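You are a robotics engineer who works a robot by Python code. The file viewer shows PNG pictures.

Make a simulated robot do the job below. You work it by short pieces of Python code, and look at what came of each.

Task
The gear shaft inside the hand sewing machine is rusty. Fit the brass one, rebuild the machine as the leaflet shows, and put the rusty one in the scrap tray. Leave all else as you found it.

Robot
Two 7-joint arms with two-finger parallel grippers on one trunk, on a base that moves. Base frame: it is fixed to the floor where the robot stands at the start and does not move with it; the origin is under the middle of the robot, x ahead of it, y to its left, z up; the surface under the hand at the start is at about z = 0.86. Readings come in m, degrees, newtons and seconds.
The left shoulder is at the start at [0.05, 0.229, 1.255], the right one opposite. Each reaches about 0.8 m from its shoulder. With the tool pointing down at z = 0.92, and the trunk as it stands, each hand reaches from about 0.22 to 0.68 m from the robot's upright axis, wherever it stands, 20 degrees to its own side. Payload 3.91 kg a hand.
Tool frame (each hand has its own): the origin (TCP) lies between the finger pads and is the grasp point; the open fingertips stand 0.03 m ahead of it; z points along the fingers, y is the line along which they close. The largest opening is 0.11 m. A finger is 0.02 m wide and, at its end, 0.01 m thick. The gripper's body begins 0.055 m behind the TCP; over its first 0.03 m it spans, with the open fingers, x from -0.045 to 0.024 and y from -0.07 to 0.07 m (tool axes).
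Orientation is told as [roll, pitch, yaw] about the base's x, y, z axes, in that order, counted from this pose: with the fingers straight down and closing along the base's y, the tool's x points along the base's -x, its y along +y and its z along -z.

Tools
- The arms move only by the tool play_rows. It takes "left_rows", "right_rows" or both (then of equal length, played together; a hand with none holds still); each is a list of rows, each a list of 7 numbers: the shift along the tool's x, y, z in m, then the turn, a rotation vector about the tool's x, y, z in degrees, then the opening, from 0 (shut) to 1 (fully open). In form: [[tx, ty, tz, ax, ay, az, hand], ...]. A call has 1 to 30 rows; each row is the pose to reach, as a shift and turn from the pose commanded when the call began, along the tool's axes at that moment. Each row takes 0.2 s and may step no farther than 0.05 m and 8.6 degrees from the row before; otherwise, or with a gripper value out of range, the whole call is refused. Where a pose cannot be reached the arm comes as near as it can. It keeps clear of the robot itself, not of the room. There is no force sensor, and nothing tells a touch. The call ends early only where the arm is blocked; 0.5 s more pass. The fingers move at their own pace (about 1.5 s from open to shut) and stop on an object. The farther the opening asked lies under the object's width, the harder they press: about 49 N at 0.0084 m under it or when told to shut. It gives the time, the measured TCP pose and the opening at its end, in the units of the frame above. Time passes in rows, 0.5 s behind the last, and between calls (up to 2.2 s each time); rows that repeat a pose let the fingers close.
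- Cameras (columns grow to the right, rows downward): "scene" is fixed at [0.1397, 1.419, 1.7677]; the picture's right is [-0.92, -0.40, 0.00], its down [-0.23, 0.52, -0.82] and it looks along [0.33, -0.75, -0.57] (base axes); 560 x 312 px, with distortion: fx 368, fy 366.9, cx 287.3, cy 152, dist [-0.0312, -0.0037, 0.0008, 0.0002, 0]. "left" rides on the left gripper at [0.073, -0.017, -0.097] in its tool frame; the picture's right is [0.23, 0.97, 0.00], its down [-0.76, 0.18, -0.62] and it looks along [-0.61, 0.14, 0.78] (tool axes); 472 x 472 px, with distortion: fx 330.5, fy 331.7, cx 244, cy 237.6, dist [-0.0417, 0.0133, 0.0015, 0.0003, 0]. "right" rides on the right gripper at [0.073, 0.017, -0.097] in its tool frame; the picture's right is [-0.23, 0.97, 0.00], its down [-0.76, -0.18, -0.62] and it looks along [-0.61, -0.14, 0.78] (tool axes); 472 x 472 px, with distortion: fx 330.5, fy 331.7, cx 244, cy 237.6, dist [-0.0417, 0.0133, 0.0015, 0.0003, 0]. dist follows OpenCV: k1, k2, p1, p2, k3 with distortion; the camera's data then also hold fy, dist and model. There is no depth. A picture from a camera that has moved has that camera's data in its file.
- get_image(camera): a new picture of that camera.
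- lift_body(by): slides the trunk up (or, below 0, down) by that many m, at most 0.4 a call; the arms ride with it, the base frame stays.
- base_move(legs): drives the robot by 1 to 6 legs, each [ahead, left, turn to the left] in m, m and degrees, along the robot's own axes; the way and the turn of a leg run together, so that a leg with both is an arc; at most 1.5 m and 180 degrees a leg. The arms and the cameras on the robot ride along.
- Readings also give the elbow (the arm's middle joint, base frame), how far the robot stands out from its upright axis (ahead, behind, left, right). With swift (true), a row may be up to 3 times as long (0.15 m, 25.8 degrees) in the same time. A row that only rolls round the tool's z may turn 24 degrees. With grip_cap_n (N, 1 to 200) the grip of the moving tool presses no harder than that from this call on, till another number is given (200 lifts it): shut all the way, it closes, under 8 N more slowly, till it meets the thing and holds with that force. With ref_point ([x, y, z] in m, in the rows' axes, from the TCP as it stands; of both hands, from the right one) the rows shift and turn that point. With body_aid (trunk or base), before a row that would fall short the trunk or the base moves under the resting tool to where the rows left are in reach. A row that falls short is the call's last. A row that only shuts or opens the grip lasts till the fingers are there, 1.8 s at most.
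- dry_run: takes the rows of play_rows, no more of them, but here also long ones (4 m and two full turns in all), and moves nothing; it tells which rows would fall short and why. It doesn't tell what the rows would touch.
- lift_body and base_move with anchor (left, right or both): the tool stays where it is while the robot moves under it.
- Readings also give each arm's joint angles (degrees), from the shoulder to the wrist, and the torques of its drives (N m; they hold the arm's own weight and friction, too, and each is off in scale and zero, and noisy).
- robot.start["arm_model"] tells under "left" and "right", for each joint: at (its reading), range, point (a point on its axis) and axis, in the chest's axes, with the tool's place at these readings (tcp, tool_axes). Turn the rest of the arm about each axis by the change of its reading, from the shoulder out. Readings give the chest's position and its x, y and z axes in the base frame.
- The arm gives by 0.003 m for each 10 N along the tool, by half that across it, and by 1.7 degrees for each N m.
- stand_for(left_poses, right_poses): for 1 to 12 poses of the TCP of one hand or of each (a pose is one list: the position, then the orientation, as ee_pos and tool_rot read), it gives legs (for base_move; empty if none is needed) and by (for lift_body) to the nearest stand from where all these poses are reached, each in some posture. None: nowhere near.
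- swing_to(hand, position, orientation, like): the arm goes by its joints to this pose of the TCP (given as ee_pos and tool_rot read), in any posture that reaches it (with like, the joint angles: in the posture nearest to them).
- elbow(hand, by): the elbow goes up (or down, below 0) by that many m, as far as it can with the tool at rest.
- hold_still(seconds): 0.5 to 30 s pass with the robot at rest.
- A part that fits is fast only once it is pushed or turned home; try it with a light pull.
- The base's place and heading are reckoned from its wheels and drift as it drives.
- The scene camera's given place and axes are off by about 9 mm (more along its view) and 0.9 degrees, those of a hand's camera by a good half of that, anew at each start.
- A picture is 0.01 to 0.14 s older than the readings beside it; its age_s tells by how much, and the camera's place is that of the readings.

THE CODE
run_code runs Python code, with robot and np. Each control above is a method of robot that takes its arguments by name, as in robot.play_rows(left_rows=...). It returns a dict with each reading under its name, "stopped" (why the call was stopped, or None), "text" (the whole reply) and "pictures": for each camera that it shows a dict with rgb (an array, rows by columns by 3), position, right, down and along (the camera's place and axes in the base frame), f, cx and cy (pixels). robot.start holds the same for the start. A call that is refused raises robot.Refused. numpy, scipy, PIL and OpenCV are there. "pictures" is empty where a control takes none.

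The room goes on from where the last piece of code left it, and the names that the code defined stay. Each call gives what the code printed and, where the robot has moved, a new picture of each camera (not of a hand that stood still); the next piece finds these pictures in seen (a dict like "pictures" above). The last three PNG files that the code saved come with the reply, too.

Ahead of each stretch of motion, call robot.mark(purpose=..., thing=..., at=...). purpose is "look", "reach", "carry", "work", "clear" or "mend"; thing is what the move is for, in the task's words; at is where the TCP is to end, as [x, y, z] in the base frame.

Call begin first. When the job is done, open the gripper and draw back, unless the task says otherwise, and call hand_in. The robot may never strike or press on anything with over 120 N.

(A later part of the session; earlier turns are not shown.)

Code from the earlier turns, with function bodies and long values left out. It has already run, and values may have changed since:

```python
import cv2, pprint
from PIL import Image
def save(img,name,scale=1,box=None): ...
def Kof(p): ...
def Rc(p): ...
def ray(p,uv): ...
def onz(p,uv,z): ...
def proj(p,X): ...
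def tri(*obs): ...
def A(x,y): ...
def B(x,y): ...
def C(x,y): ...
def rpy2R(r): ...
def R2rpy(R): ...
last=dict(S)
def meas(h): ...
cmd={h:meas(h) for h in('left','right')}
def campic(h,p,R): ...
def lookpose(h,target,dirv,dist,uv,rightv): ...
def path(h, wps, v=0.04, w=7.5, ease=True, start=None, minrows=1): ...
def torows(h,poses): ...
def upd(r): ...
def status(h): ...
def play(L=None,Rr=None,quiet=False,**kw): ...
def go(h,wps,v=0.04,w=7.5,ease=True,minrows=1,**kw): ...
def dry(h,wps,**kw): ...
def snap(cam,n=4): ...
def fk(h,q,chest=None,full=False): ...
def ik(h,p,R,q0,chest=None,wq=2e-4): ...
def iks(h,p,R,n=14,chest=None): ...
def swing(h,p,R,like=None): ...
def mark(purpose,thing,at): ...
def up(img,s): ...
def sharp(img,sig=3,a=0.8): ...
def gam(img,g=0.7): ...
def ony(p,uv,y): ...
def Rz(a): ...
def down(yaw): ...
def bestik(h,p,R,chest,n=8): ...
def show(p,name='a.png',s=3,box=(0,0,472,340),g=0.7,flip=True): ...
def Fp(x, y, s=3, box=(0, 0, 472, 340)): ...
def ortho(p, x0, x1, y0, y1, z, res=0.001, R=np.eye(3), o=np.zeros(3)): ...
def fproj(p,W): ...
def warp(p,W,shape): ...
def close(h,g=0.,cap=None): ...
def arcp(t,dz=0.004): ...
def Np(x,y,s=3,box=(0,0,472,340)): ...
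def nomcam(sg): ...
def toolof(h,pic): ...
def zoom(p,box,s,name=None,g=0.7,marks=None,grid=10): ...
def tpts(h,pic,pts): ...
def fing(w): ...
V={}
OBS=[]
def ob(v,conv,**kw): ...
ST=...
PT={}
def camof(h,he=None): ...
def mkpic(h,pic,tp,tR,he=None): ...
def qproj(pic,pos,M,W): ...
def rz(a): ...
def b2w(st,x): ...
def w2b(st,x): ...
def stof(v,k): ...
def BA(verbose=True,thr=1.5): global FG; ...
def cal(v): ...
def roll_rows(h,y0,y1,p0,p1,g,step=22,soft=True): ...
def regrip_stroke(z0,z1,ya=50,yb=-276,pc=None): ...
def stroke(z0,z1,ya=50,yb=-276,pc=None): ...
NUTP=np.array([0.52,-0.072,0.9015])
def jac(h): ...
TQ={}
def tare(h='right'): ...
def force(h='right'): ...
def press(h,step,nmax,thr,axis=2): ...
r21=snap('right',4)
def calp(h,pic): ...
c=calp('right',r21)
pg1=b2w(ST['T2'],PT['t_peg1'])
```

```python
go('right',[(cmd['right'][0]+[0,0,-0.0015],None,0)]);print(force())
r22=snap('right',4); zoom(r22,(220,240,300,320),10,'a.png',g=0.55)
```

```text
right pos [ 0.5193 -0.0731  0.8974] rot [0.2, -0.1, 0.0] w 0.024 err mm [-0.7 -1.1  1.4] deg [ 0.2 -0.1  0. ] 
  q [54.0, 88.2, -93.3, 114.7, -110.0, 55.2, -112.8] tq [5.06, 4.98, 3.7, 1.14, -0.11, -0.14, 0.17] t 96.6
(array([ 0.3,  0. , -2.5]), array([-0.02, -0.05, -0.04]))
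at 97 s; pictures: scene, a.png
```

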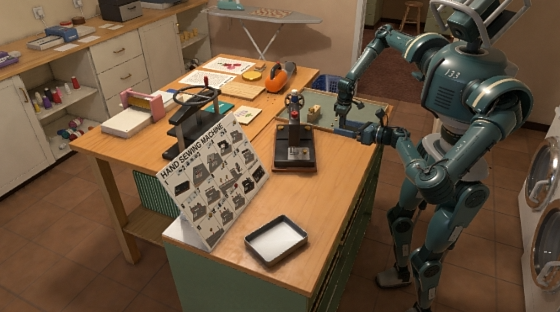

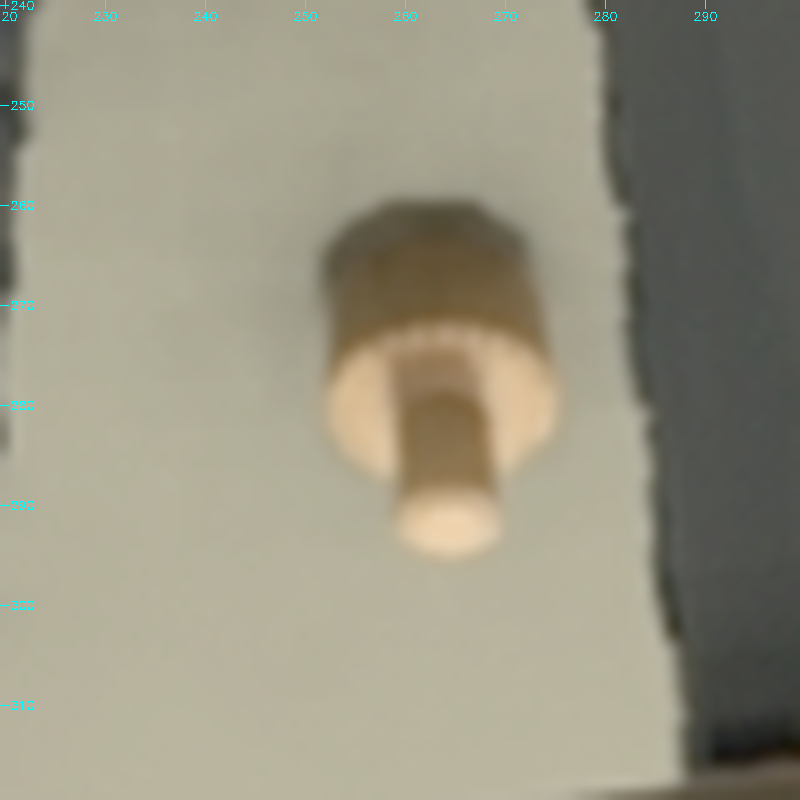

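```python
NUTP=np.array([0.52,-0.072,0.8975]); MATZ=0.865
def onplaneM(pic,uv,axis,val,st='M2'):
    o,d=ray(pic,uv);o=w2b(ST[st],o);d=d@rz(ST[st][2]);return o+d*(val-o[axis])/d[axis]
c5=cal('l5')
for uv in [(660,432),(900,378),(1185,318),(668,360),(1198,265)]: print(onplaneM(c5,Np(*uv),0,-0.0243))
c10=cal('r10')
for uv in [(1148,616),(700,668),(1172,580),(122,690)]: print(onplaneM(c10,Fp(*uv),0,0.0207))
for uv in [(1172,580),(122,690),(1103,420),(165,502)]: print(onplaneM(c10,Fp(*uv),2,1.059))
mark('clear','thumb nut',NUTP+[0,0,0.05])
play(Rr=[(NUTP,down(0),0.26),(NUTP,down(0),0.34),(NUTP,down(0),0.36)],quiet=True)
r23=snap('right',4); zoom(r23,(150,130,350,290),6,'a.png',g=0.55)
def M(x,y,z): return b2w(ST['M2'],[x,y,z])
YM=ST['M2'][2]-90
pC=M(-0.0018,-0.008,1.125)
mark('reach','top cover',pC)
go('right',[(NUTP+[0,0,0.04],down(0),0.4,0.025),((0.55,0.03,1.10),down(-25),0.55),(M(-0.04,-0.008,1.15),down(-55),0.62),(pC,down(YM),0.62,0.025)])
```

```text
[-0.0243  0.1113  1.0375]
[-0.0243  0.0235  1.0374]
[-0.0243 -0.1124  1.0363]
[-0.0243  0.1081  1.0588]
[-0.0243 -0.1106  1.0563]
[0.0207 0.1112 1.0382]
[0.0207 0.0039 1.0365]
[0.0207 0.1081 1.0598]
[ 0.0207 -0.117   1.057 ]
[0.0204 0.1086 1.059 ]
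[ 0.0214 -0.116   1.059 ]
[-0.0214  0.1084  1.059 ]
[-0.0215 -0.1162  1.059 ]
right pos [0.6567 0.1884 1.1267] rot [0.2, 0.0, -67.0] w 0.0671 err mm [-3.5  1.3  1.7] deg [ 0.08 -0.18 -0.01] 
  q [81.8, 42.4, -69.9, 76.5, -99.5, 102.6, -46.5] tq [15.92, 0.27, 5.37, 0.81, 0.01, 0.0, 0.12] t 101.4
at 101 s; pictures: scene, right, a.png
```

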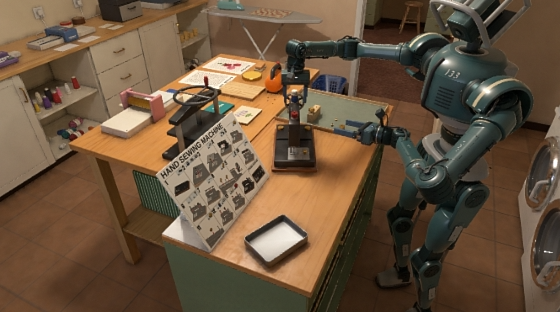

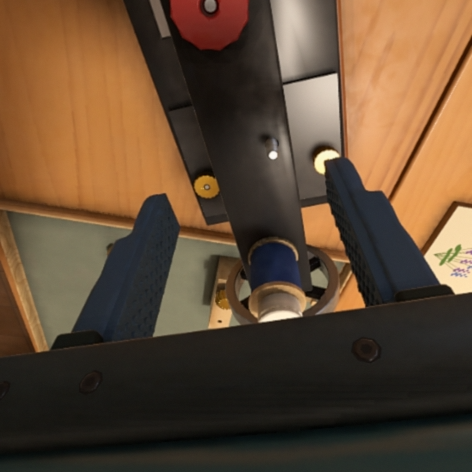

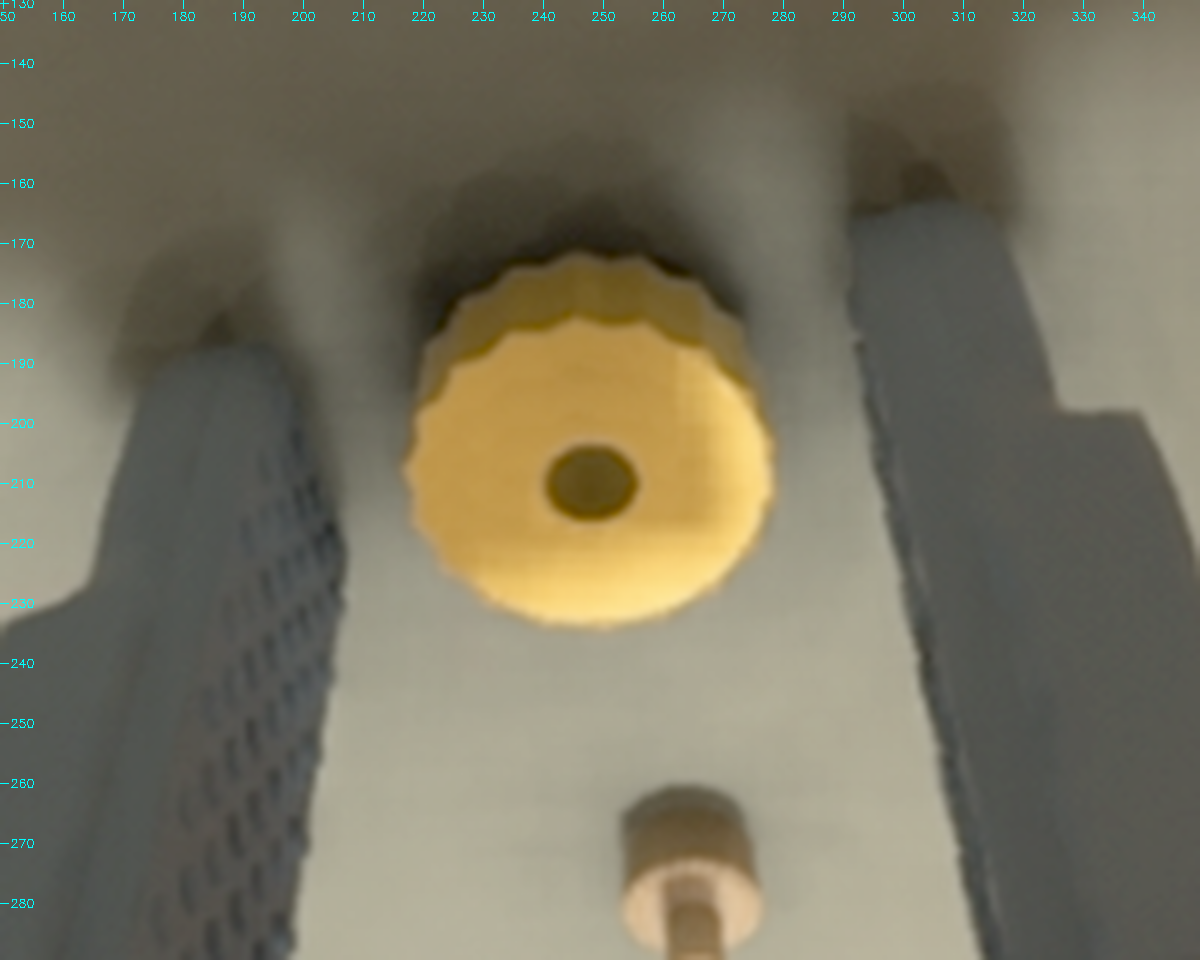

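```python
r24=snap('right',6); l16=snap('left',6)
def patches(pic,keys,name='p.png',st=None,half=15,s=10,h='right',g=0.7):
    c=calp(h,pic); tiles=[]; out={}
    for k in keys:
        uv=proj(c,b2w(ST[st or ('M2' if k[0]=='m' else 'T2')],PT[k]))[0]; out[k]=np.round(uv,1)
        x0=int(np.clip(uv[0]-half,0,472-2*half));y0=int(np.clip(uv[1]-half,0,472-2*half))
        t=zoom(pic,(x0,y0,x0+2*half,y0+2*half),s,marks=[uv],grid=5,g=g); cv2.putText(t,k,(60,2*half*s-8),0,0.6,(255,0,255),2); tiles.append(t)
    while len(tiles)%4 and len(tiles)>4: tiles.append(tiles[0]*0)
    Image.fromarray(np.vstack([np.hstack(tiles[i:i+4]) for i in range(0,len(tiles),4)])).save(name); print(out)
patches(r24,['m_nut','m_fnut','m_bnut','m_ftNB','m_ftNF','m_bedWF'])
print(toolof('right',r24)[0],cmd['right'][0])
```

```text
{'m_nut': array([270.8, 151.1]), 'm_fnut': array([206.5, 184.4]), 'm_bnut': array([327.4, 160.2]), 'm_ftNB': array([335.4,  70.3]), 'm_ftNF': array([167.7, 109.3]), 'm_bedWF': array([205.7, 222.7])}
[0.6584 0.1874 1.1271] [0.6602 0.1871 1.125 ]
at 101 s; pictures: p.png
```

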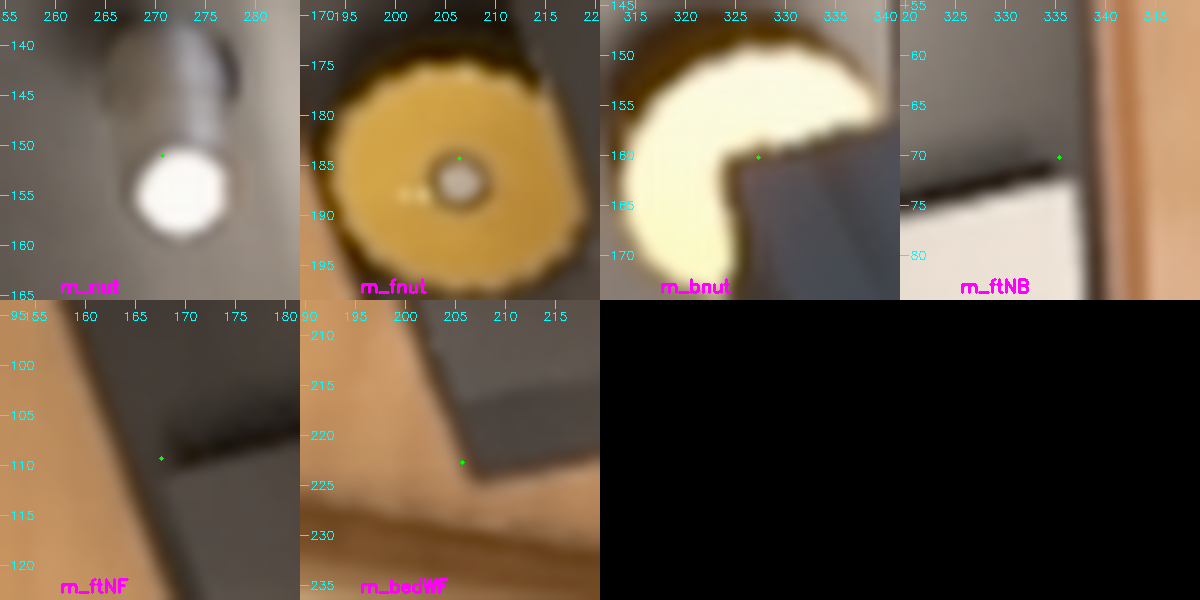

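```python
V['r24']=('right',r24,'M2','T2'); ob('r24',None,m_nut=(272.6,154.6),m_fnut=(206.5,186.7),m_ftNB=(337.1,72.3),m_ftNF=(168.5,111.0),m_bedWF=(207.2,225.2),m_red=(209.3,5.5))
OBS.pop()
BA(); tp,tR=cal('r24')['tool']; print(w2b(ST['M2'],tp),R2rpy(tR),ST['M2'])
pCg=M(-0.0012,-0.008,1.072)
mark('reach','top cover',pCg)
go('right',[(pCg,down(YM),0.55)],v=0.018)
close('right',0); tare()
r25=snap('right',6); l17=snap('left',6); show(r25,'a.png',flip=False); zoom(l17,(180,0,440,170),6,'b.png')
```

```text
cost 73.10548335569331 n 96
right [ 1.3668 -0.3929  3.4721] [ 0.3645 -0.1135 -0.2106] sd [0.4149 0.2564 0.7575]
left [0.7995 1.2977 2.7182] [-0.0807  0.3524 -0.0392] sd [0.4966 0.3914 0.8353]
fg [0.0096 0.0304 0.0007]
   right fing [-0.4667 -2.7883]
[-0.004  -0.0058  1.1258] [  0.0473  -0.0184 -66.9157] [ 0.6591  0.1949 23.0181]
right pos [0.6616 0.1869 1.0716] rot [0.1, 0.0, -67.1] w 0.061 err mm [ 0.5 -0.2 -0.4] deg [ 0.04 -0.09 -0.11] 
  q [76.7, 42.7, -71.6, 76.0, -101.8, 96.6, -47.4] tq [14.5, 0.38, 5.22, 1.61, -0.07, -0.13, 0.16] t 102.8
right pos [0.6614 0.187  1.0712] rot [0.1, 0.0, -67.1] w 0.0436 err mm [ 0.3 -0.1 -0.8] deg [ 0.04 -0.09 -0.11] 
  q [76.6, 42.7, -71.6, 76.0, -101.9, 96.5, -47.4] tq [15.21, 0.79, 5.44, 1.24, 0.08, 0.09, 0.12] t 104.0
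at 104 s; pictures: scene, right, a.png, b.png
```

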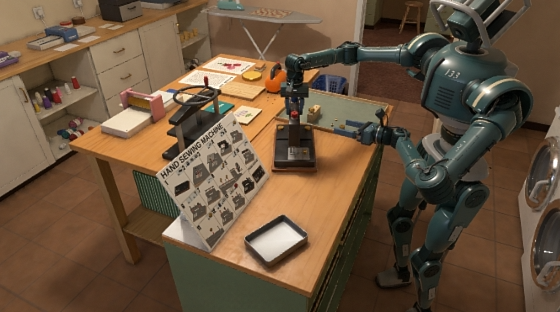

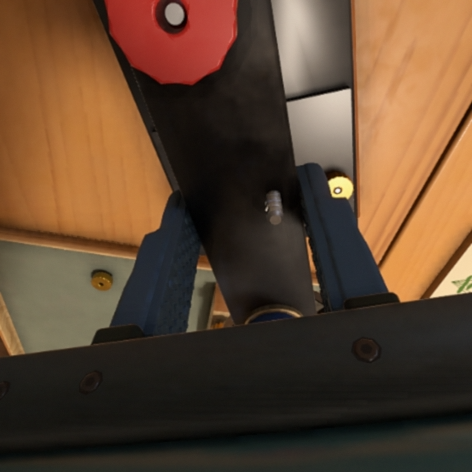

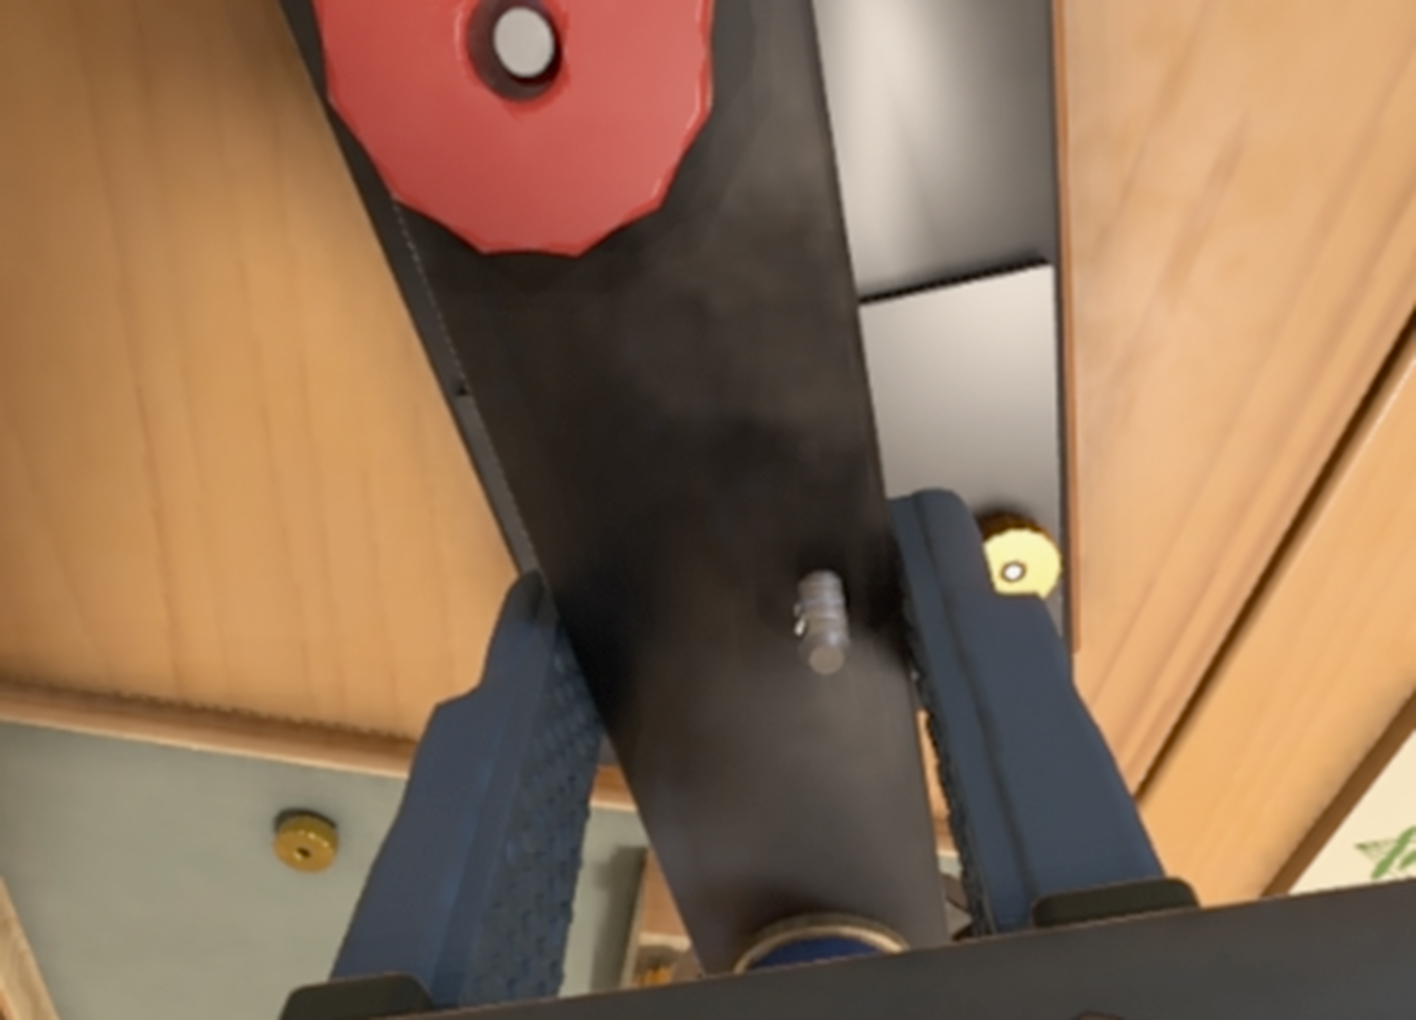

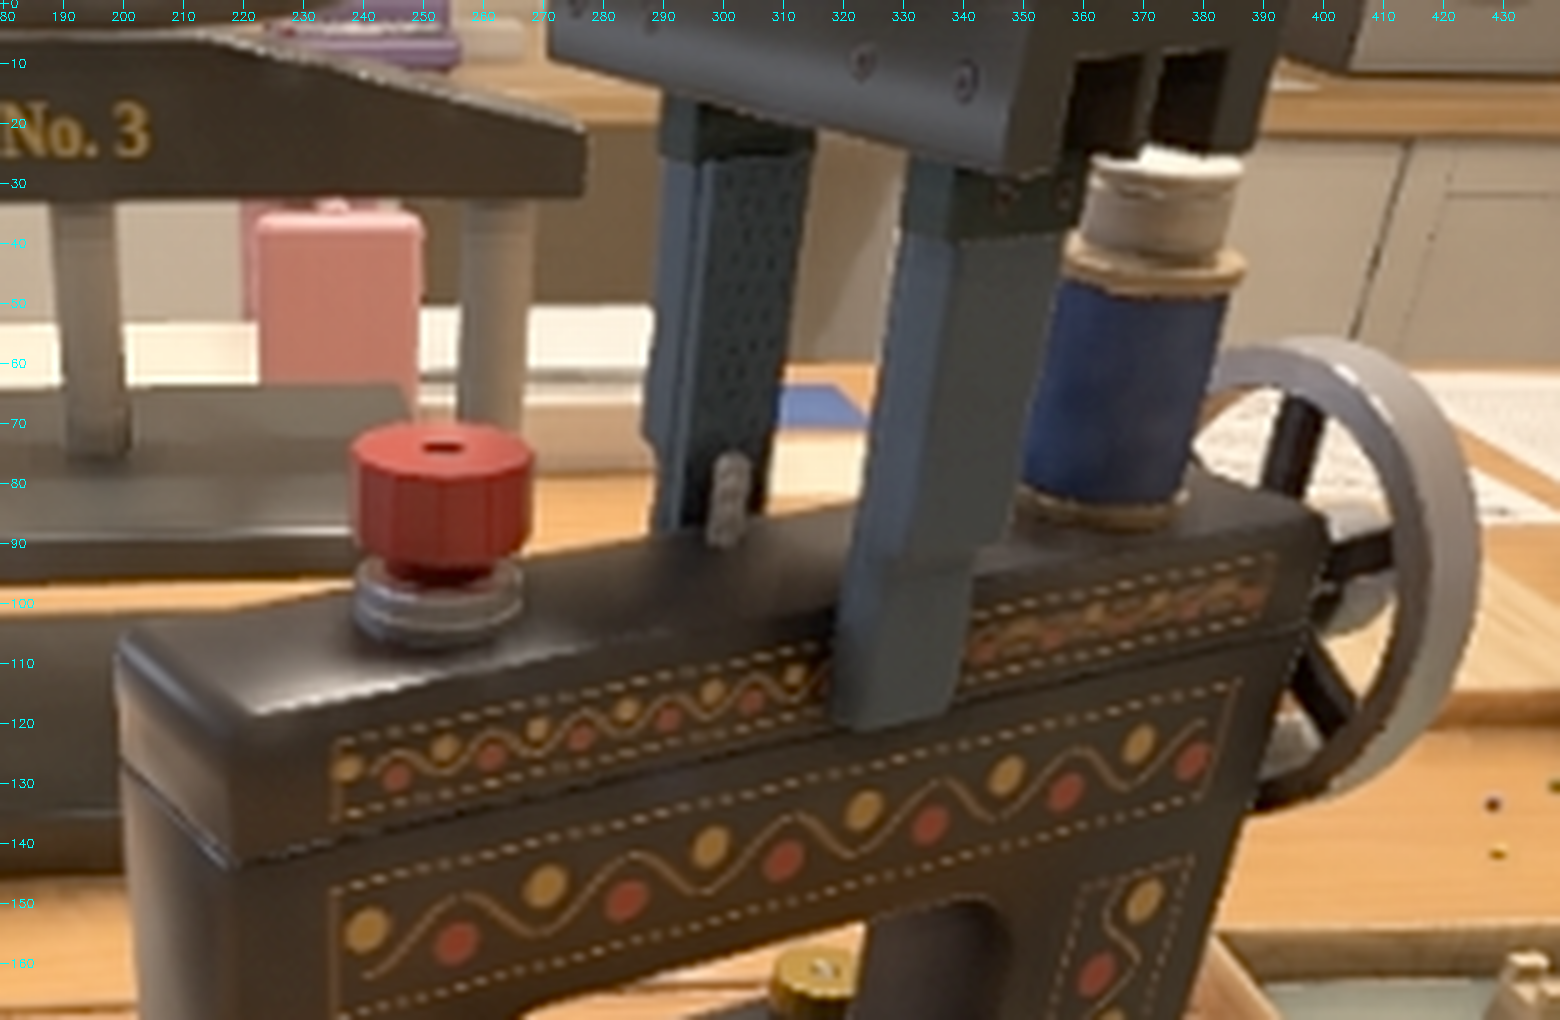

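```python
mark('carry','top cover',pCg+[0,0,0.05])
go('right',[(pCg+[0,0,0.003],None,0,0.003),(pCg+[0,0,0.014],None,0,0.006)],ease=False); F=force();print(F)
r26=snap('right',6); l18=snap('left',6)
if F[0][2]<12:
    go('right',[(pCg+[0,0,0.042],None,0,0.01)],ease=False); print(force())
r27=snap('right',6); l19=snap('left',6)
zoom(l18,(180,0,440,170),6,'a.png');zoom(l19,(180,0,440,170),6,'b.png'); zoom(r26,(200,120,360,260),7,'c.png',g=0.5)
```

```text
right pos [0.6597 0.1884 1.0857] rot [0.1, 0.0, -67.1] w 0.0436 err mm [-1.4  1.3 -0.3] deg [ 0.04 -0.09 -0.11] 
  q [78.0, 42.7, -71.1, 76.5, -101.3, 98.2, -47.0] tq [16.59, 0.99, 6.57, 1.56, 0.1, 0.04, 0.08] t 105.0
(array([-0. , -0.1,  3.1]), array([ 0.07, -0.  ,  0.04]))
right pos [0.662  0.1887 1.1139] rot [0.1, 0.0, -67.1] w 0.0436 err mm [ 0.9  1.6 -0.1] deg [ 0.04 -0.09 -0.11] 
  q [80.7, 42.3, -70.3, 75.7, -100.2, 101.2, -47.2] tq [17.01, 0.1, 6.11, 1.42, -0.03, -0.02, 0.2] t 106.0
(array([0.3, 1.2, 2.8]), array([-0.15, -0.07, -0.07]))
at 106 s; pictures: scene, right, a.png, b.png, c.png
```

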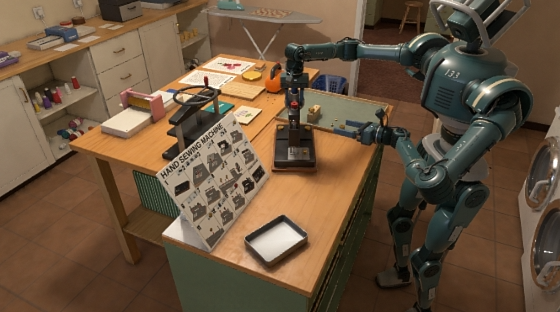

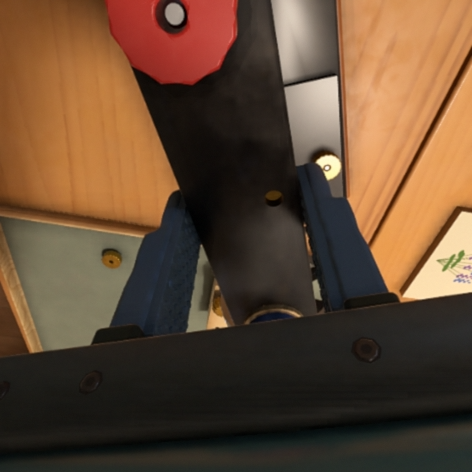

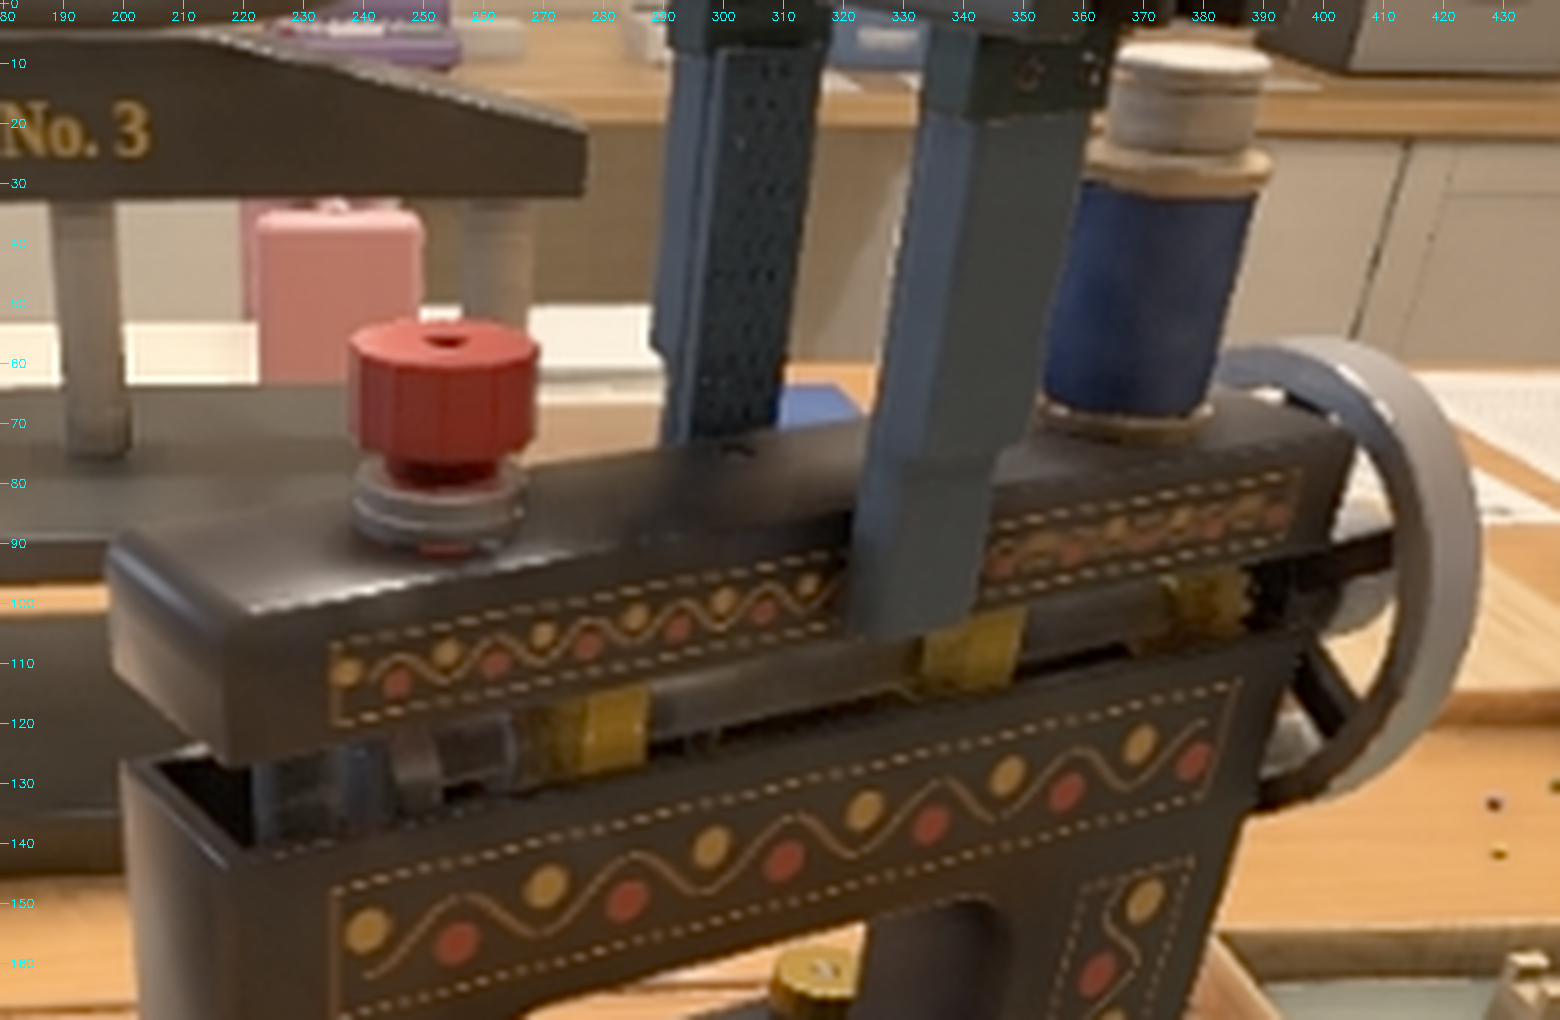

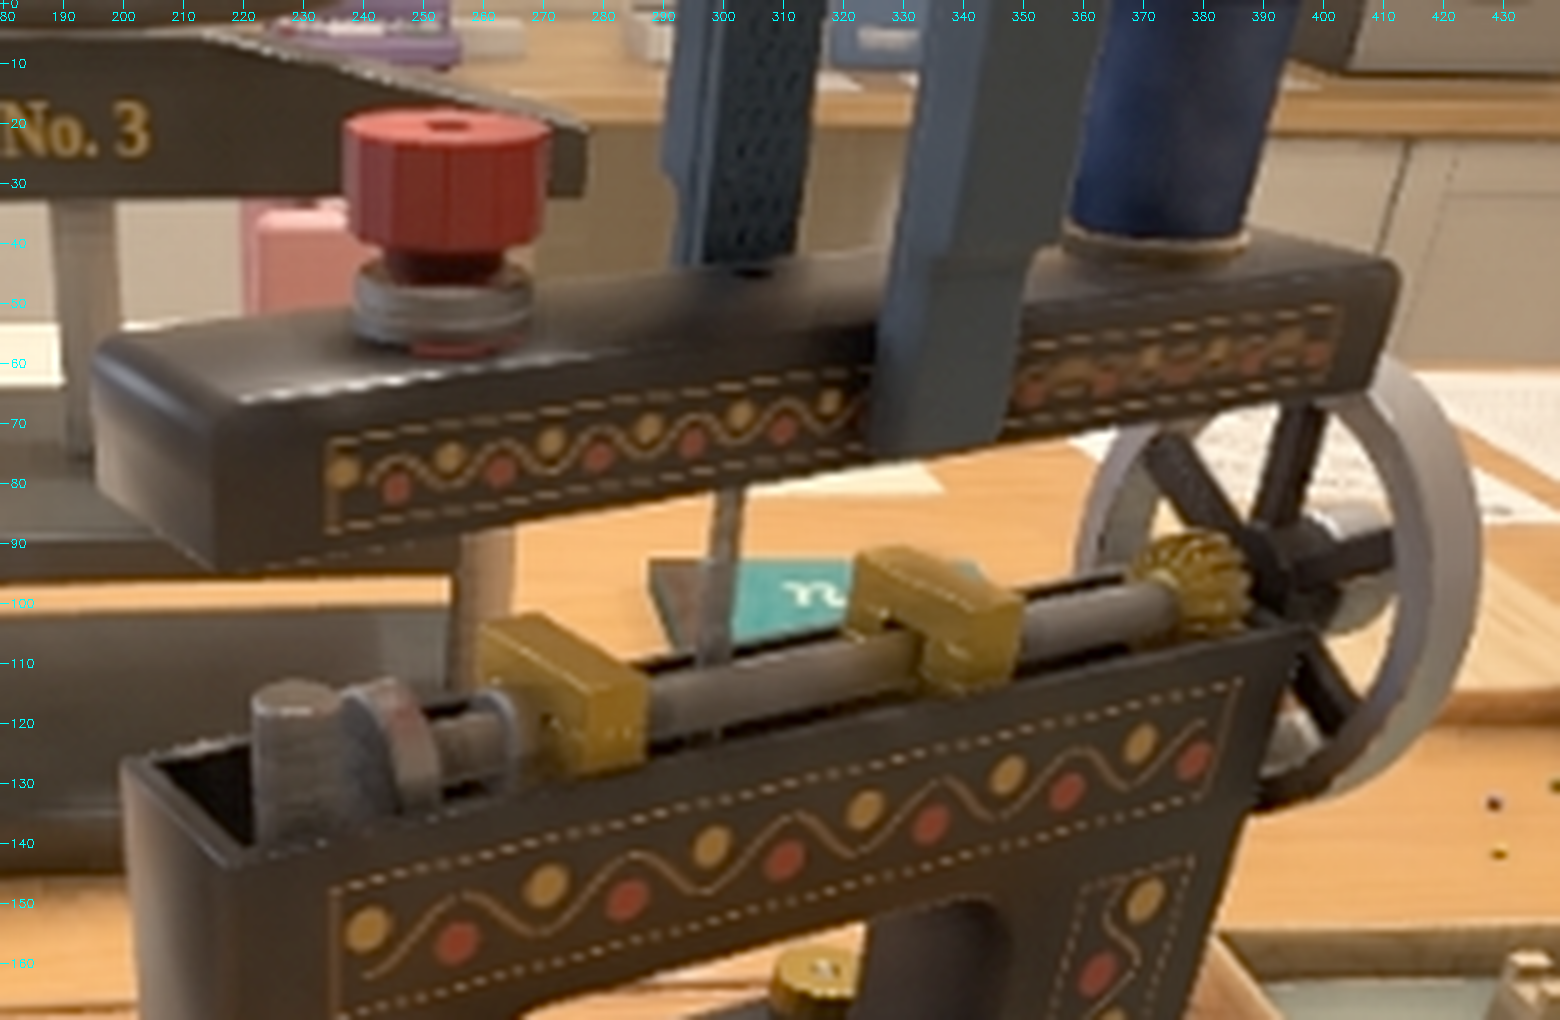

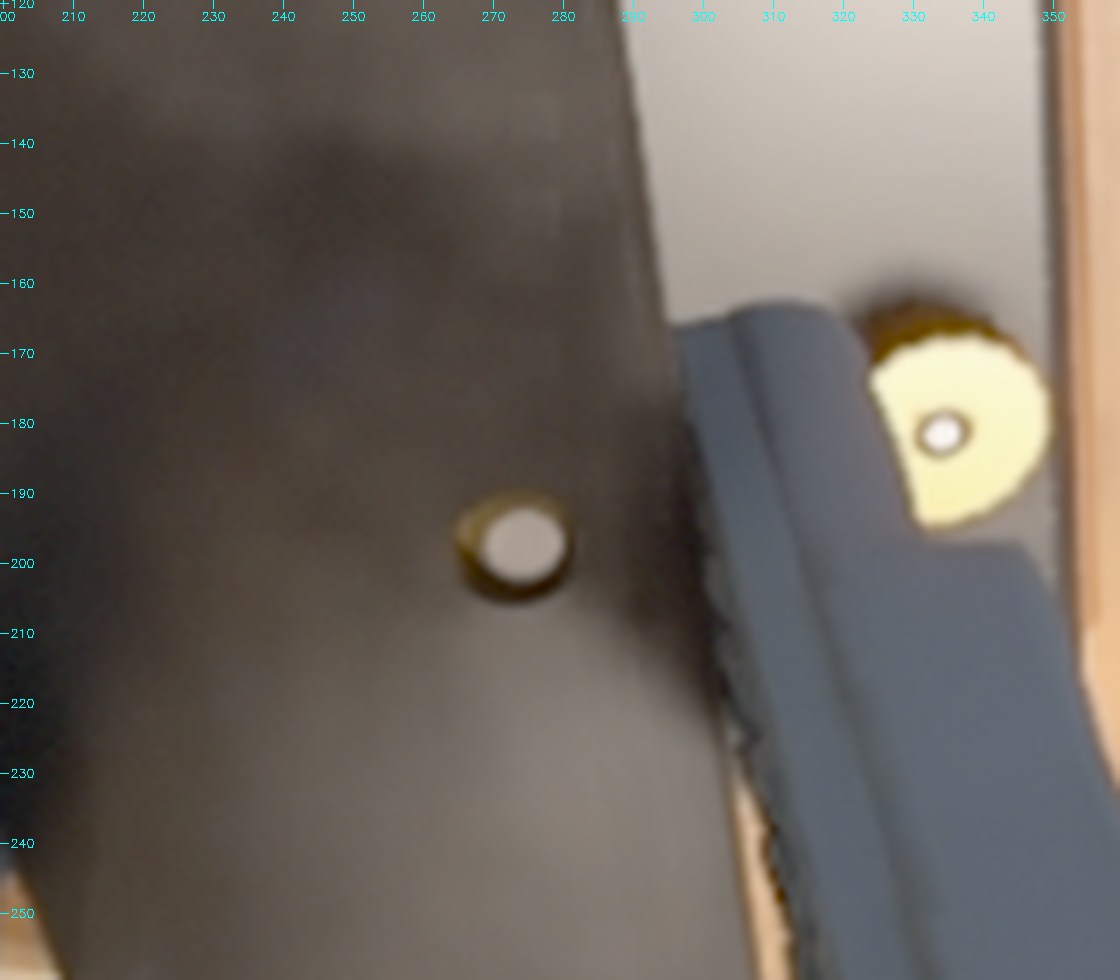

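```python
COVP=np.array([0.58,-0.285,0.8995]); YC=-35
wps=[(pCg+[0,0,0.062],None,0,0.015),(M(-0.075,-0.02,1.14),down(-62),0,0.03),((0.57,-0.03,1.10),down(-50),0),((0.58,-0.26,0.98),down(YC),0),(COVP+[0,0,0.014],down(YC),0,0.025)]
dry('right',wps)
mark('carry','top cover',COVP)
go('right',wps); tare()
go('right',[(COVP+[0,0,0.002],None,0,0.006),(COVP-[0,0,0.0005],None,0,0.003)],ease=False);print(force())
r28=snap('right',6); l20=snap('left',8); zoom(l20,(190,50,440,170),6,'a.png')
```

```text
20 every row is in reach
right pos [ 0.5803 -0.2845  0.9141] rot [0.2, -0.1, -34.9] w 0.0436 err mm [0.3 0.5 0.6] deg [ 0.11 -0.2   0.1 ] 
  q [56.8, 101.4, -100.6, 86.6, -78.2, 47.4, -130.5] tq [3.71, 8.59, 5.12, -0.73, -0.08, 0.07, 0.17] t 110.5
right pos [ 0.5805 -0.285   0.8992] rot [0.3, 0.1, -35.0] w 0.0436 err mm [0.5 0.  0.2] deg [ 0.3  -0.09 -0.  ] 
  q [55.9, 99.4, -102.2, 84.9, -77.2, 45.0, -130.9] tq [3.68, 8.43, 4.49, -1.2, 0.06, -0.03, 0.11] t 111.4
(array([ 0.4, -0.9, -2.3]), array([0.26, 0.01, 0.03]))
at 111 s; pictures: scene, right, a.png
```

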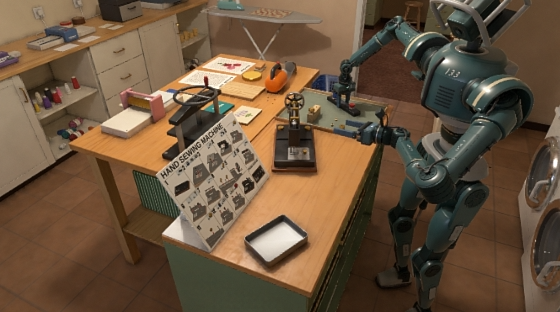

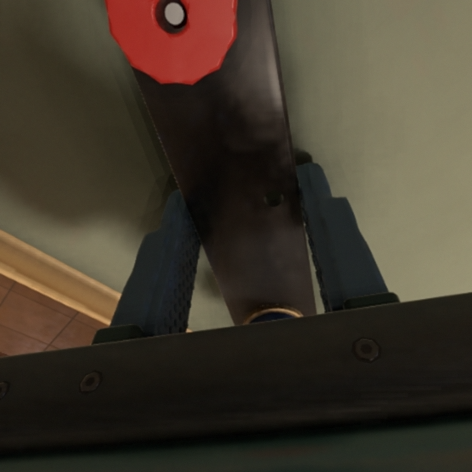

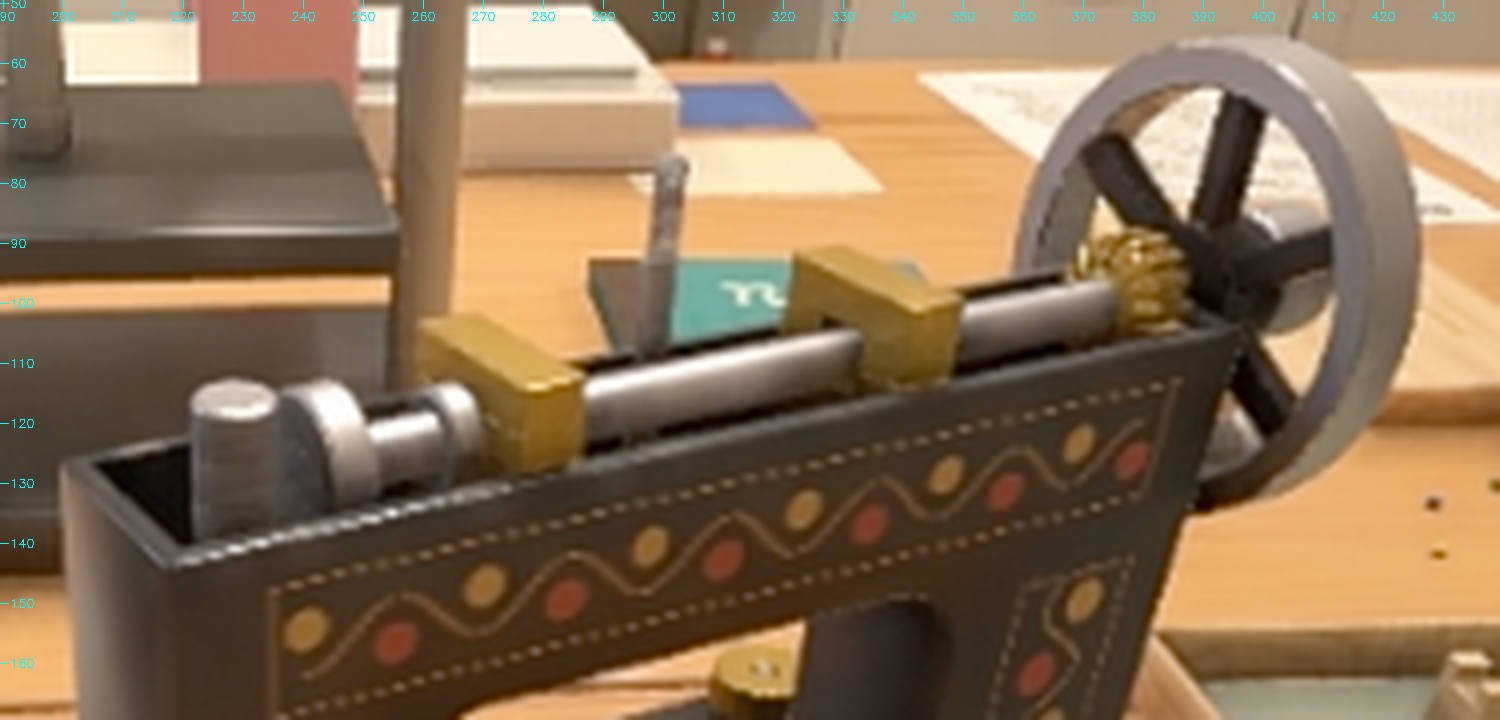

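```python
mark('clear','top cover',COVP+[0,0,0.06])
play(Rr=[(COVP,down(YC),0.44),(COVP,down(YC),0.52),(COVP,down(YC),0.58),(COVP,down(YC),0.6)],quiet=True)
r29=snap('right',6)
go('right',[(COVP+[0,0,0.06],down(YC),0.62,0.025),((0.63,-0.22,1.0),down(-25),0.65),((0.69,-0.15,1.03),down(-15),0.65)])
r30=snap('right',6); show(r30,'a.png')
mark('reach','bearing cap',M(-0.002,0.005,1.15))
go('right',[((0.665,-0.04,1.14),down(-35),0.6),((0.65,0.08,1.16),down(-55),0.6),(M(-0.002,0.005,1.15),down(YM),0.6)])
```

```text
right pos [ 0.6899 -0.1491  1.0305] rot [0.0, 0.0, -14.8] w 0.0708 err mm [-0.1  0.9  0.5] deg [0.  0.  0.2] 
  q [60.4, 85.6, -69.0, 81.0, -90.8, 81.1, -135.5] tq [7.5, 6.5, 5.4, 0.56, 0.09, -0.06, 0.1] t 115.9
right pos [0.6557 0.1994 1.151 ] rot [-0.2, 0.1, -67.1] w 0.0666 err mm [0.4 0.6 1. ] deg [ 0.01  0.22 -0.11] 
  q [81.0, 38.9, -62.9, 74.5, -102.8, 108.5, -46.5] tq [15.45, 1.26, 5.36, 2.04, 0.01, -0.1, 0.09] t 118.6
at 119 s; pictures: scene, right, a.png
```

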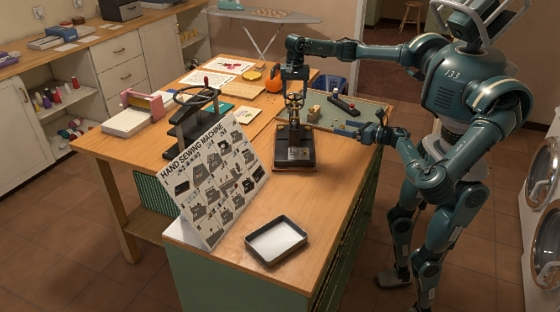

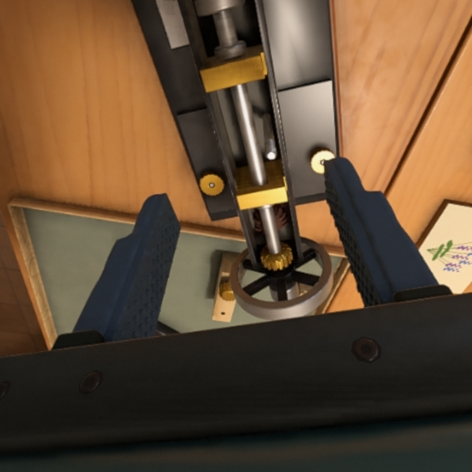

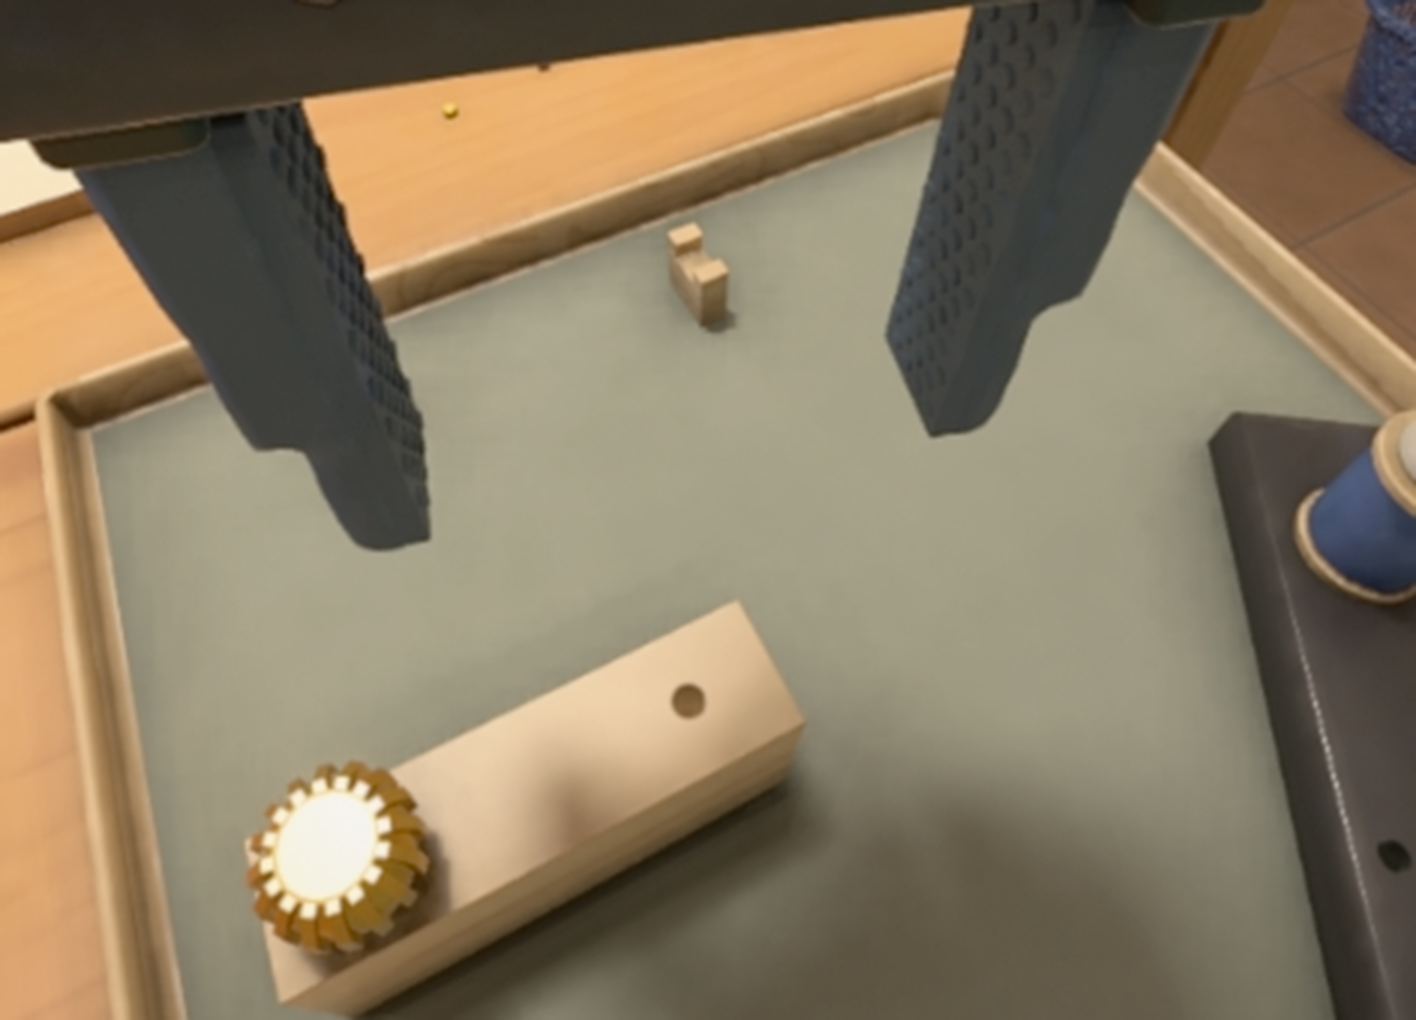

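```python
r31=snap('right',8); zoom(r31,(150,0,350,170),7,'a.png',g=0.55); zoom(r31,(170,150,350,320),7,'b.png',g=0.55)
```

```text
at 119 s; pictures: a.png, b.png
```

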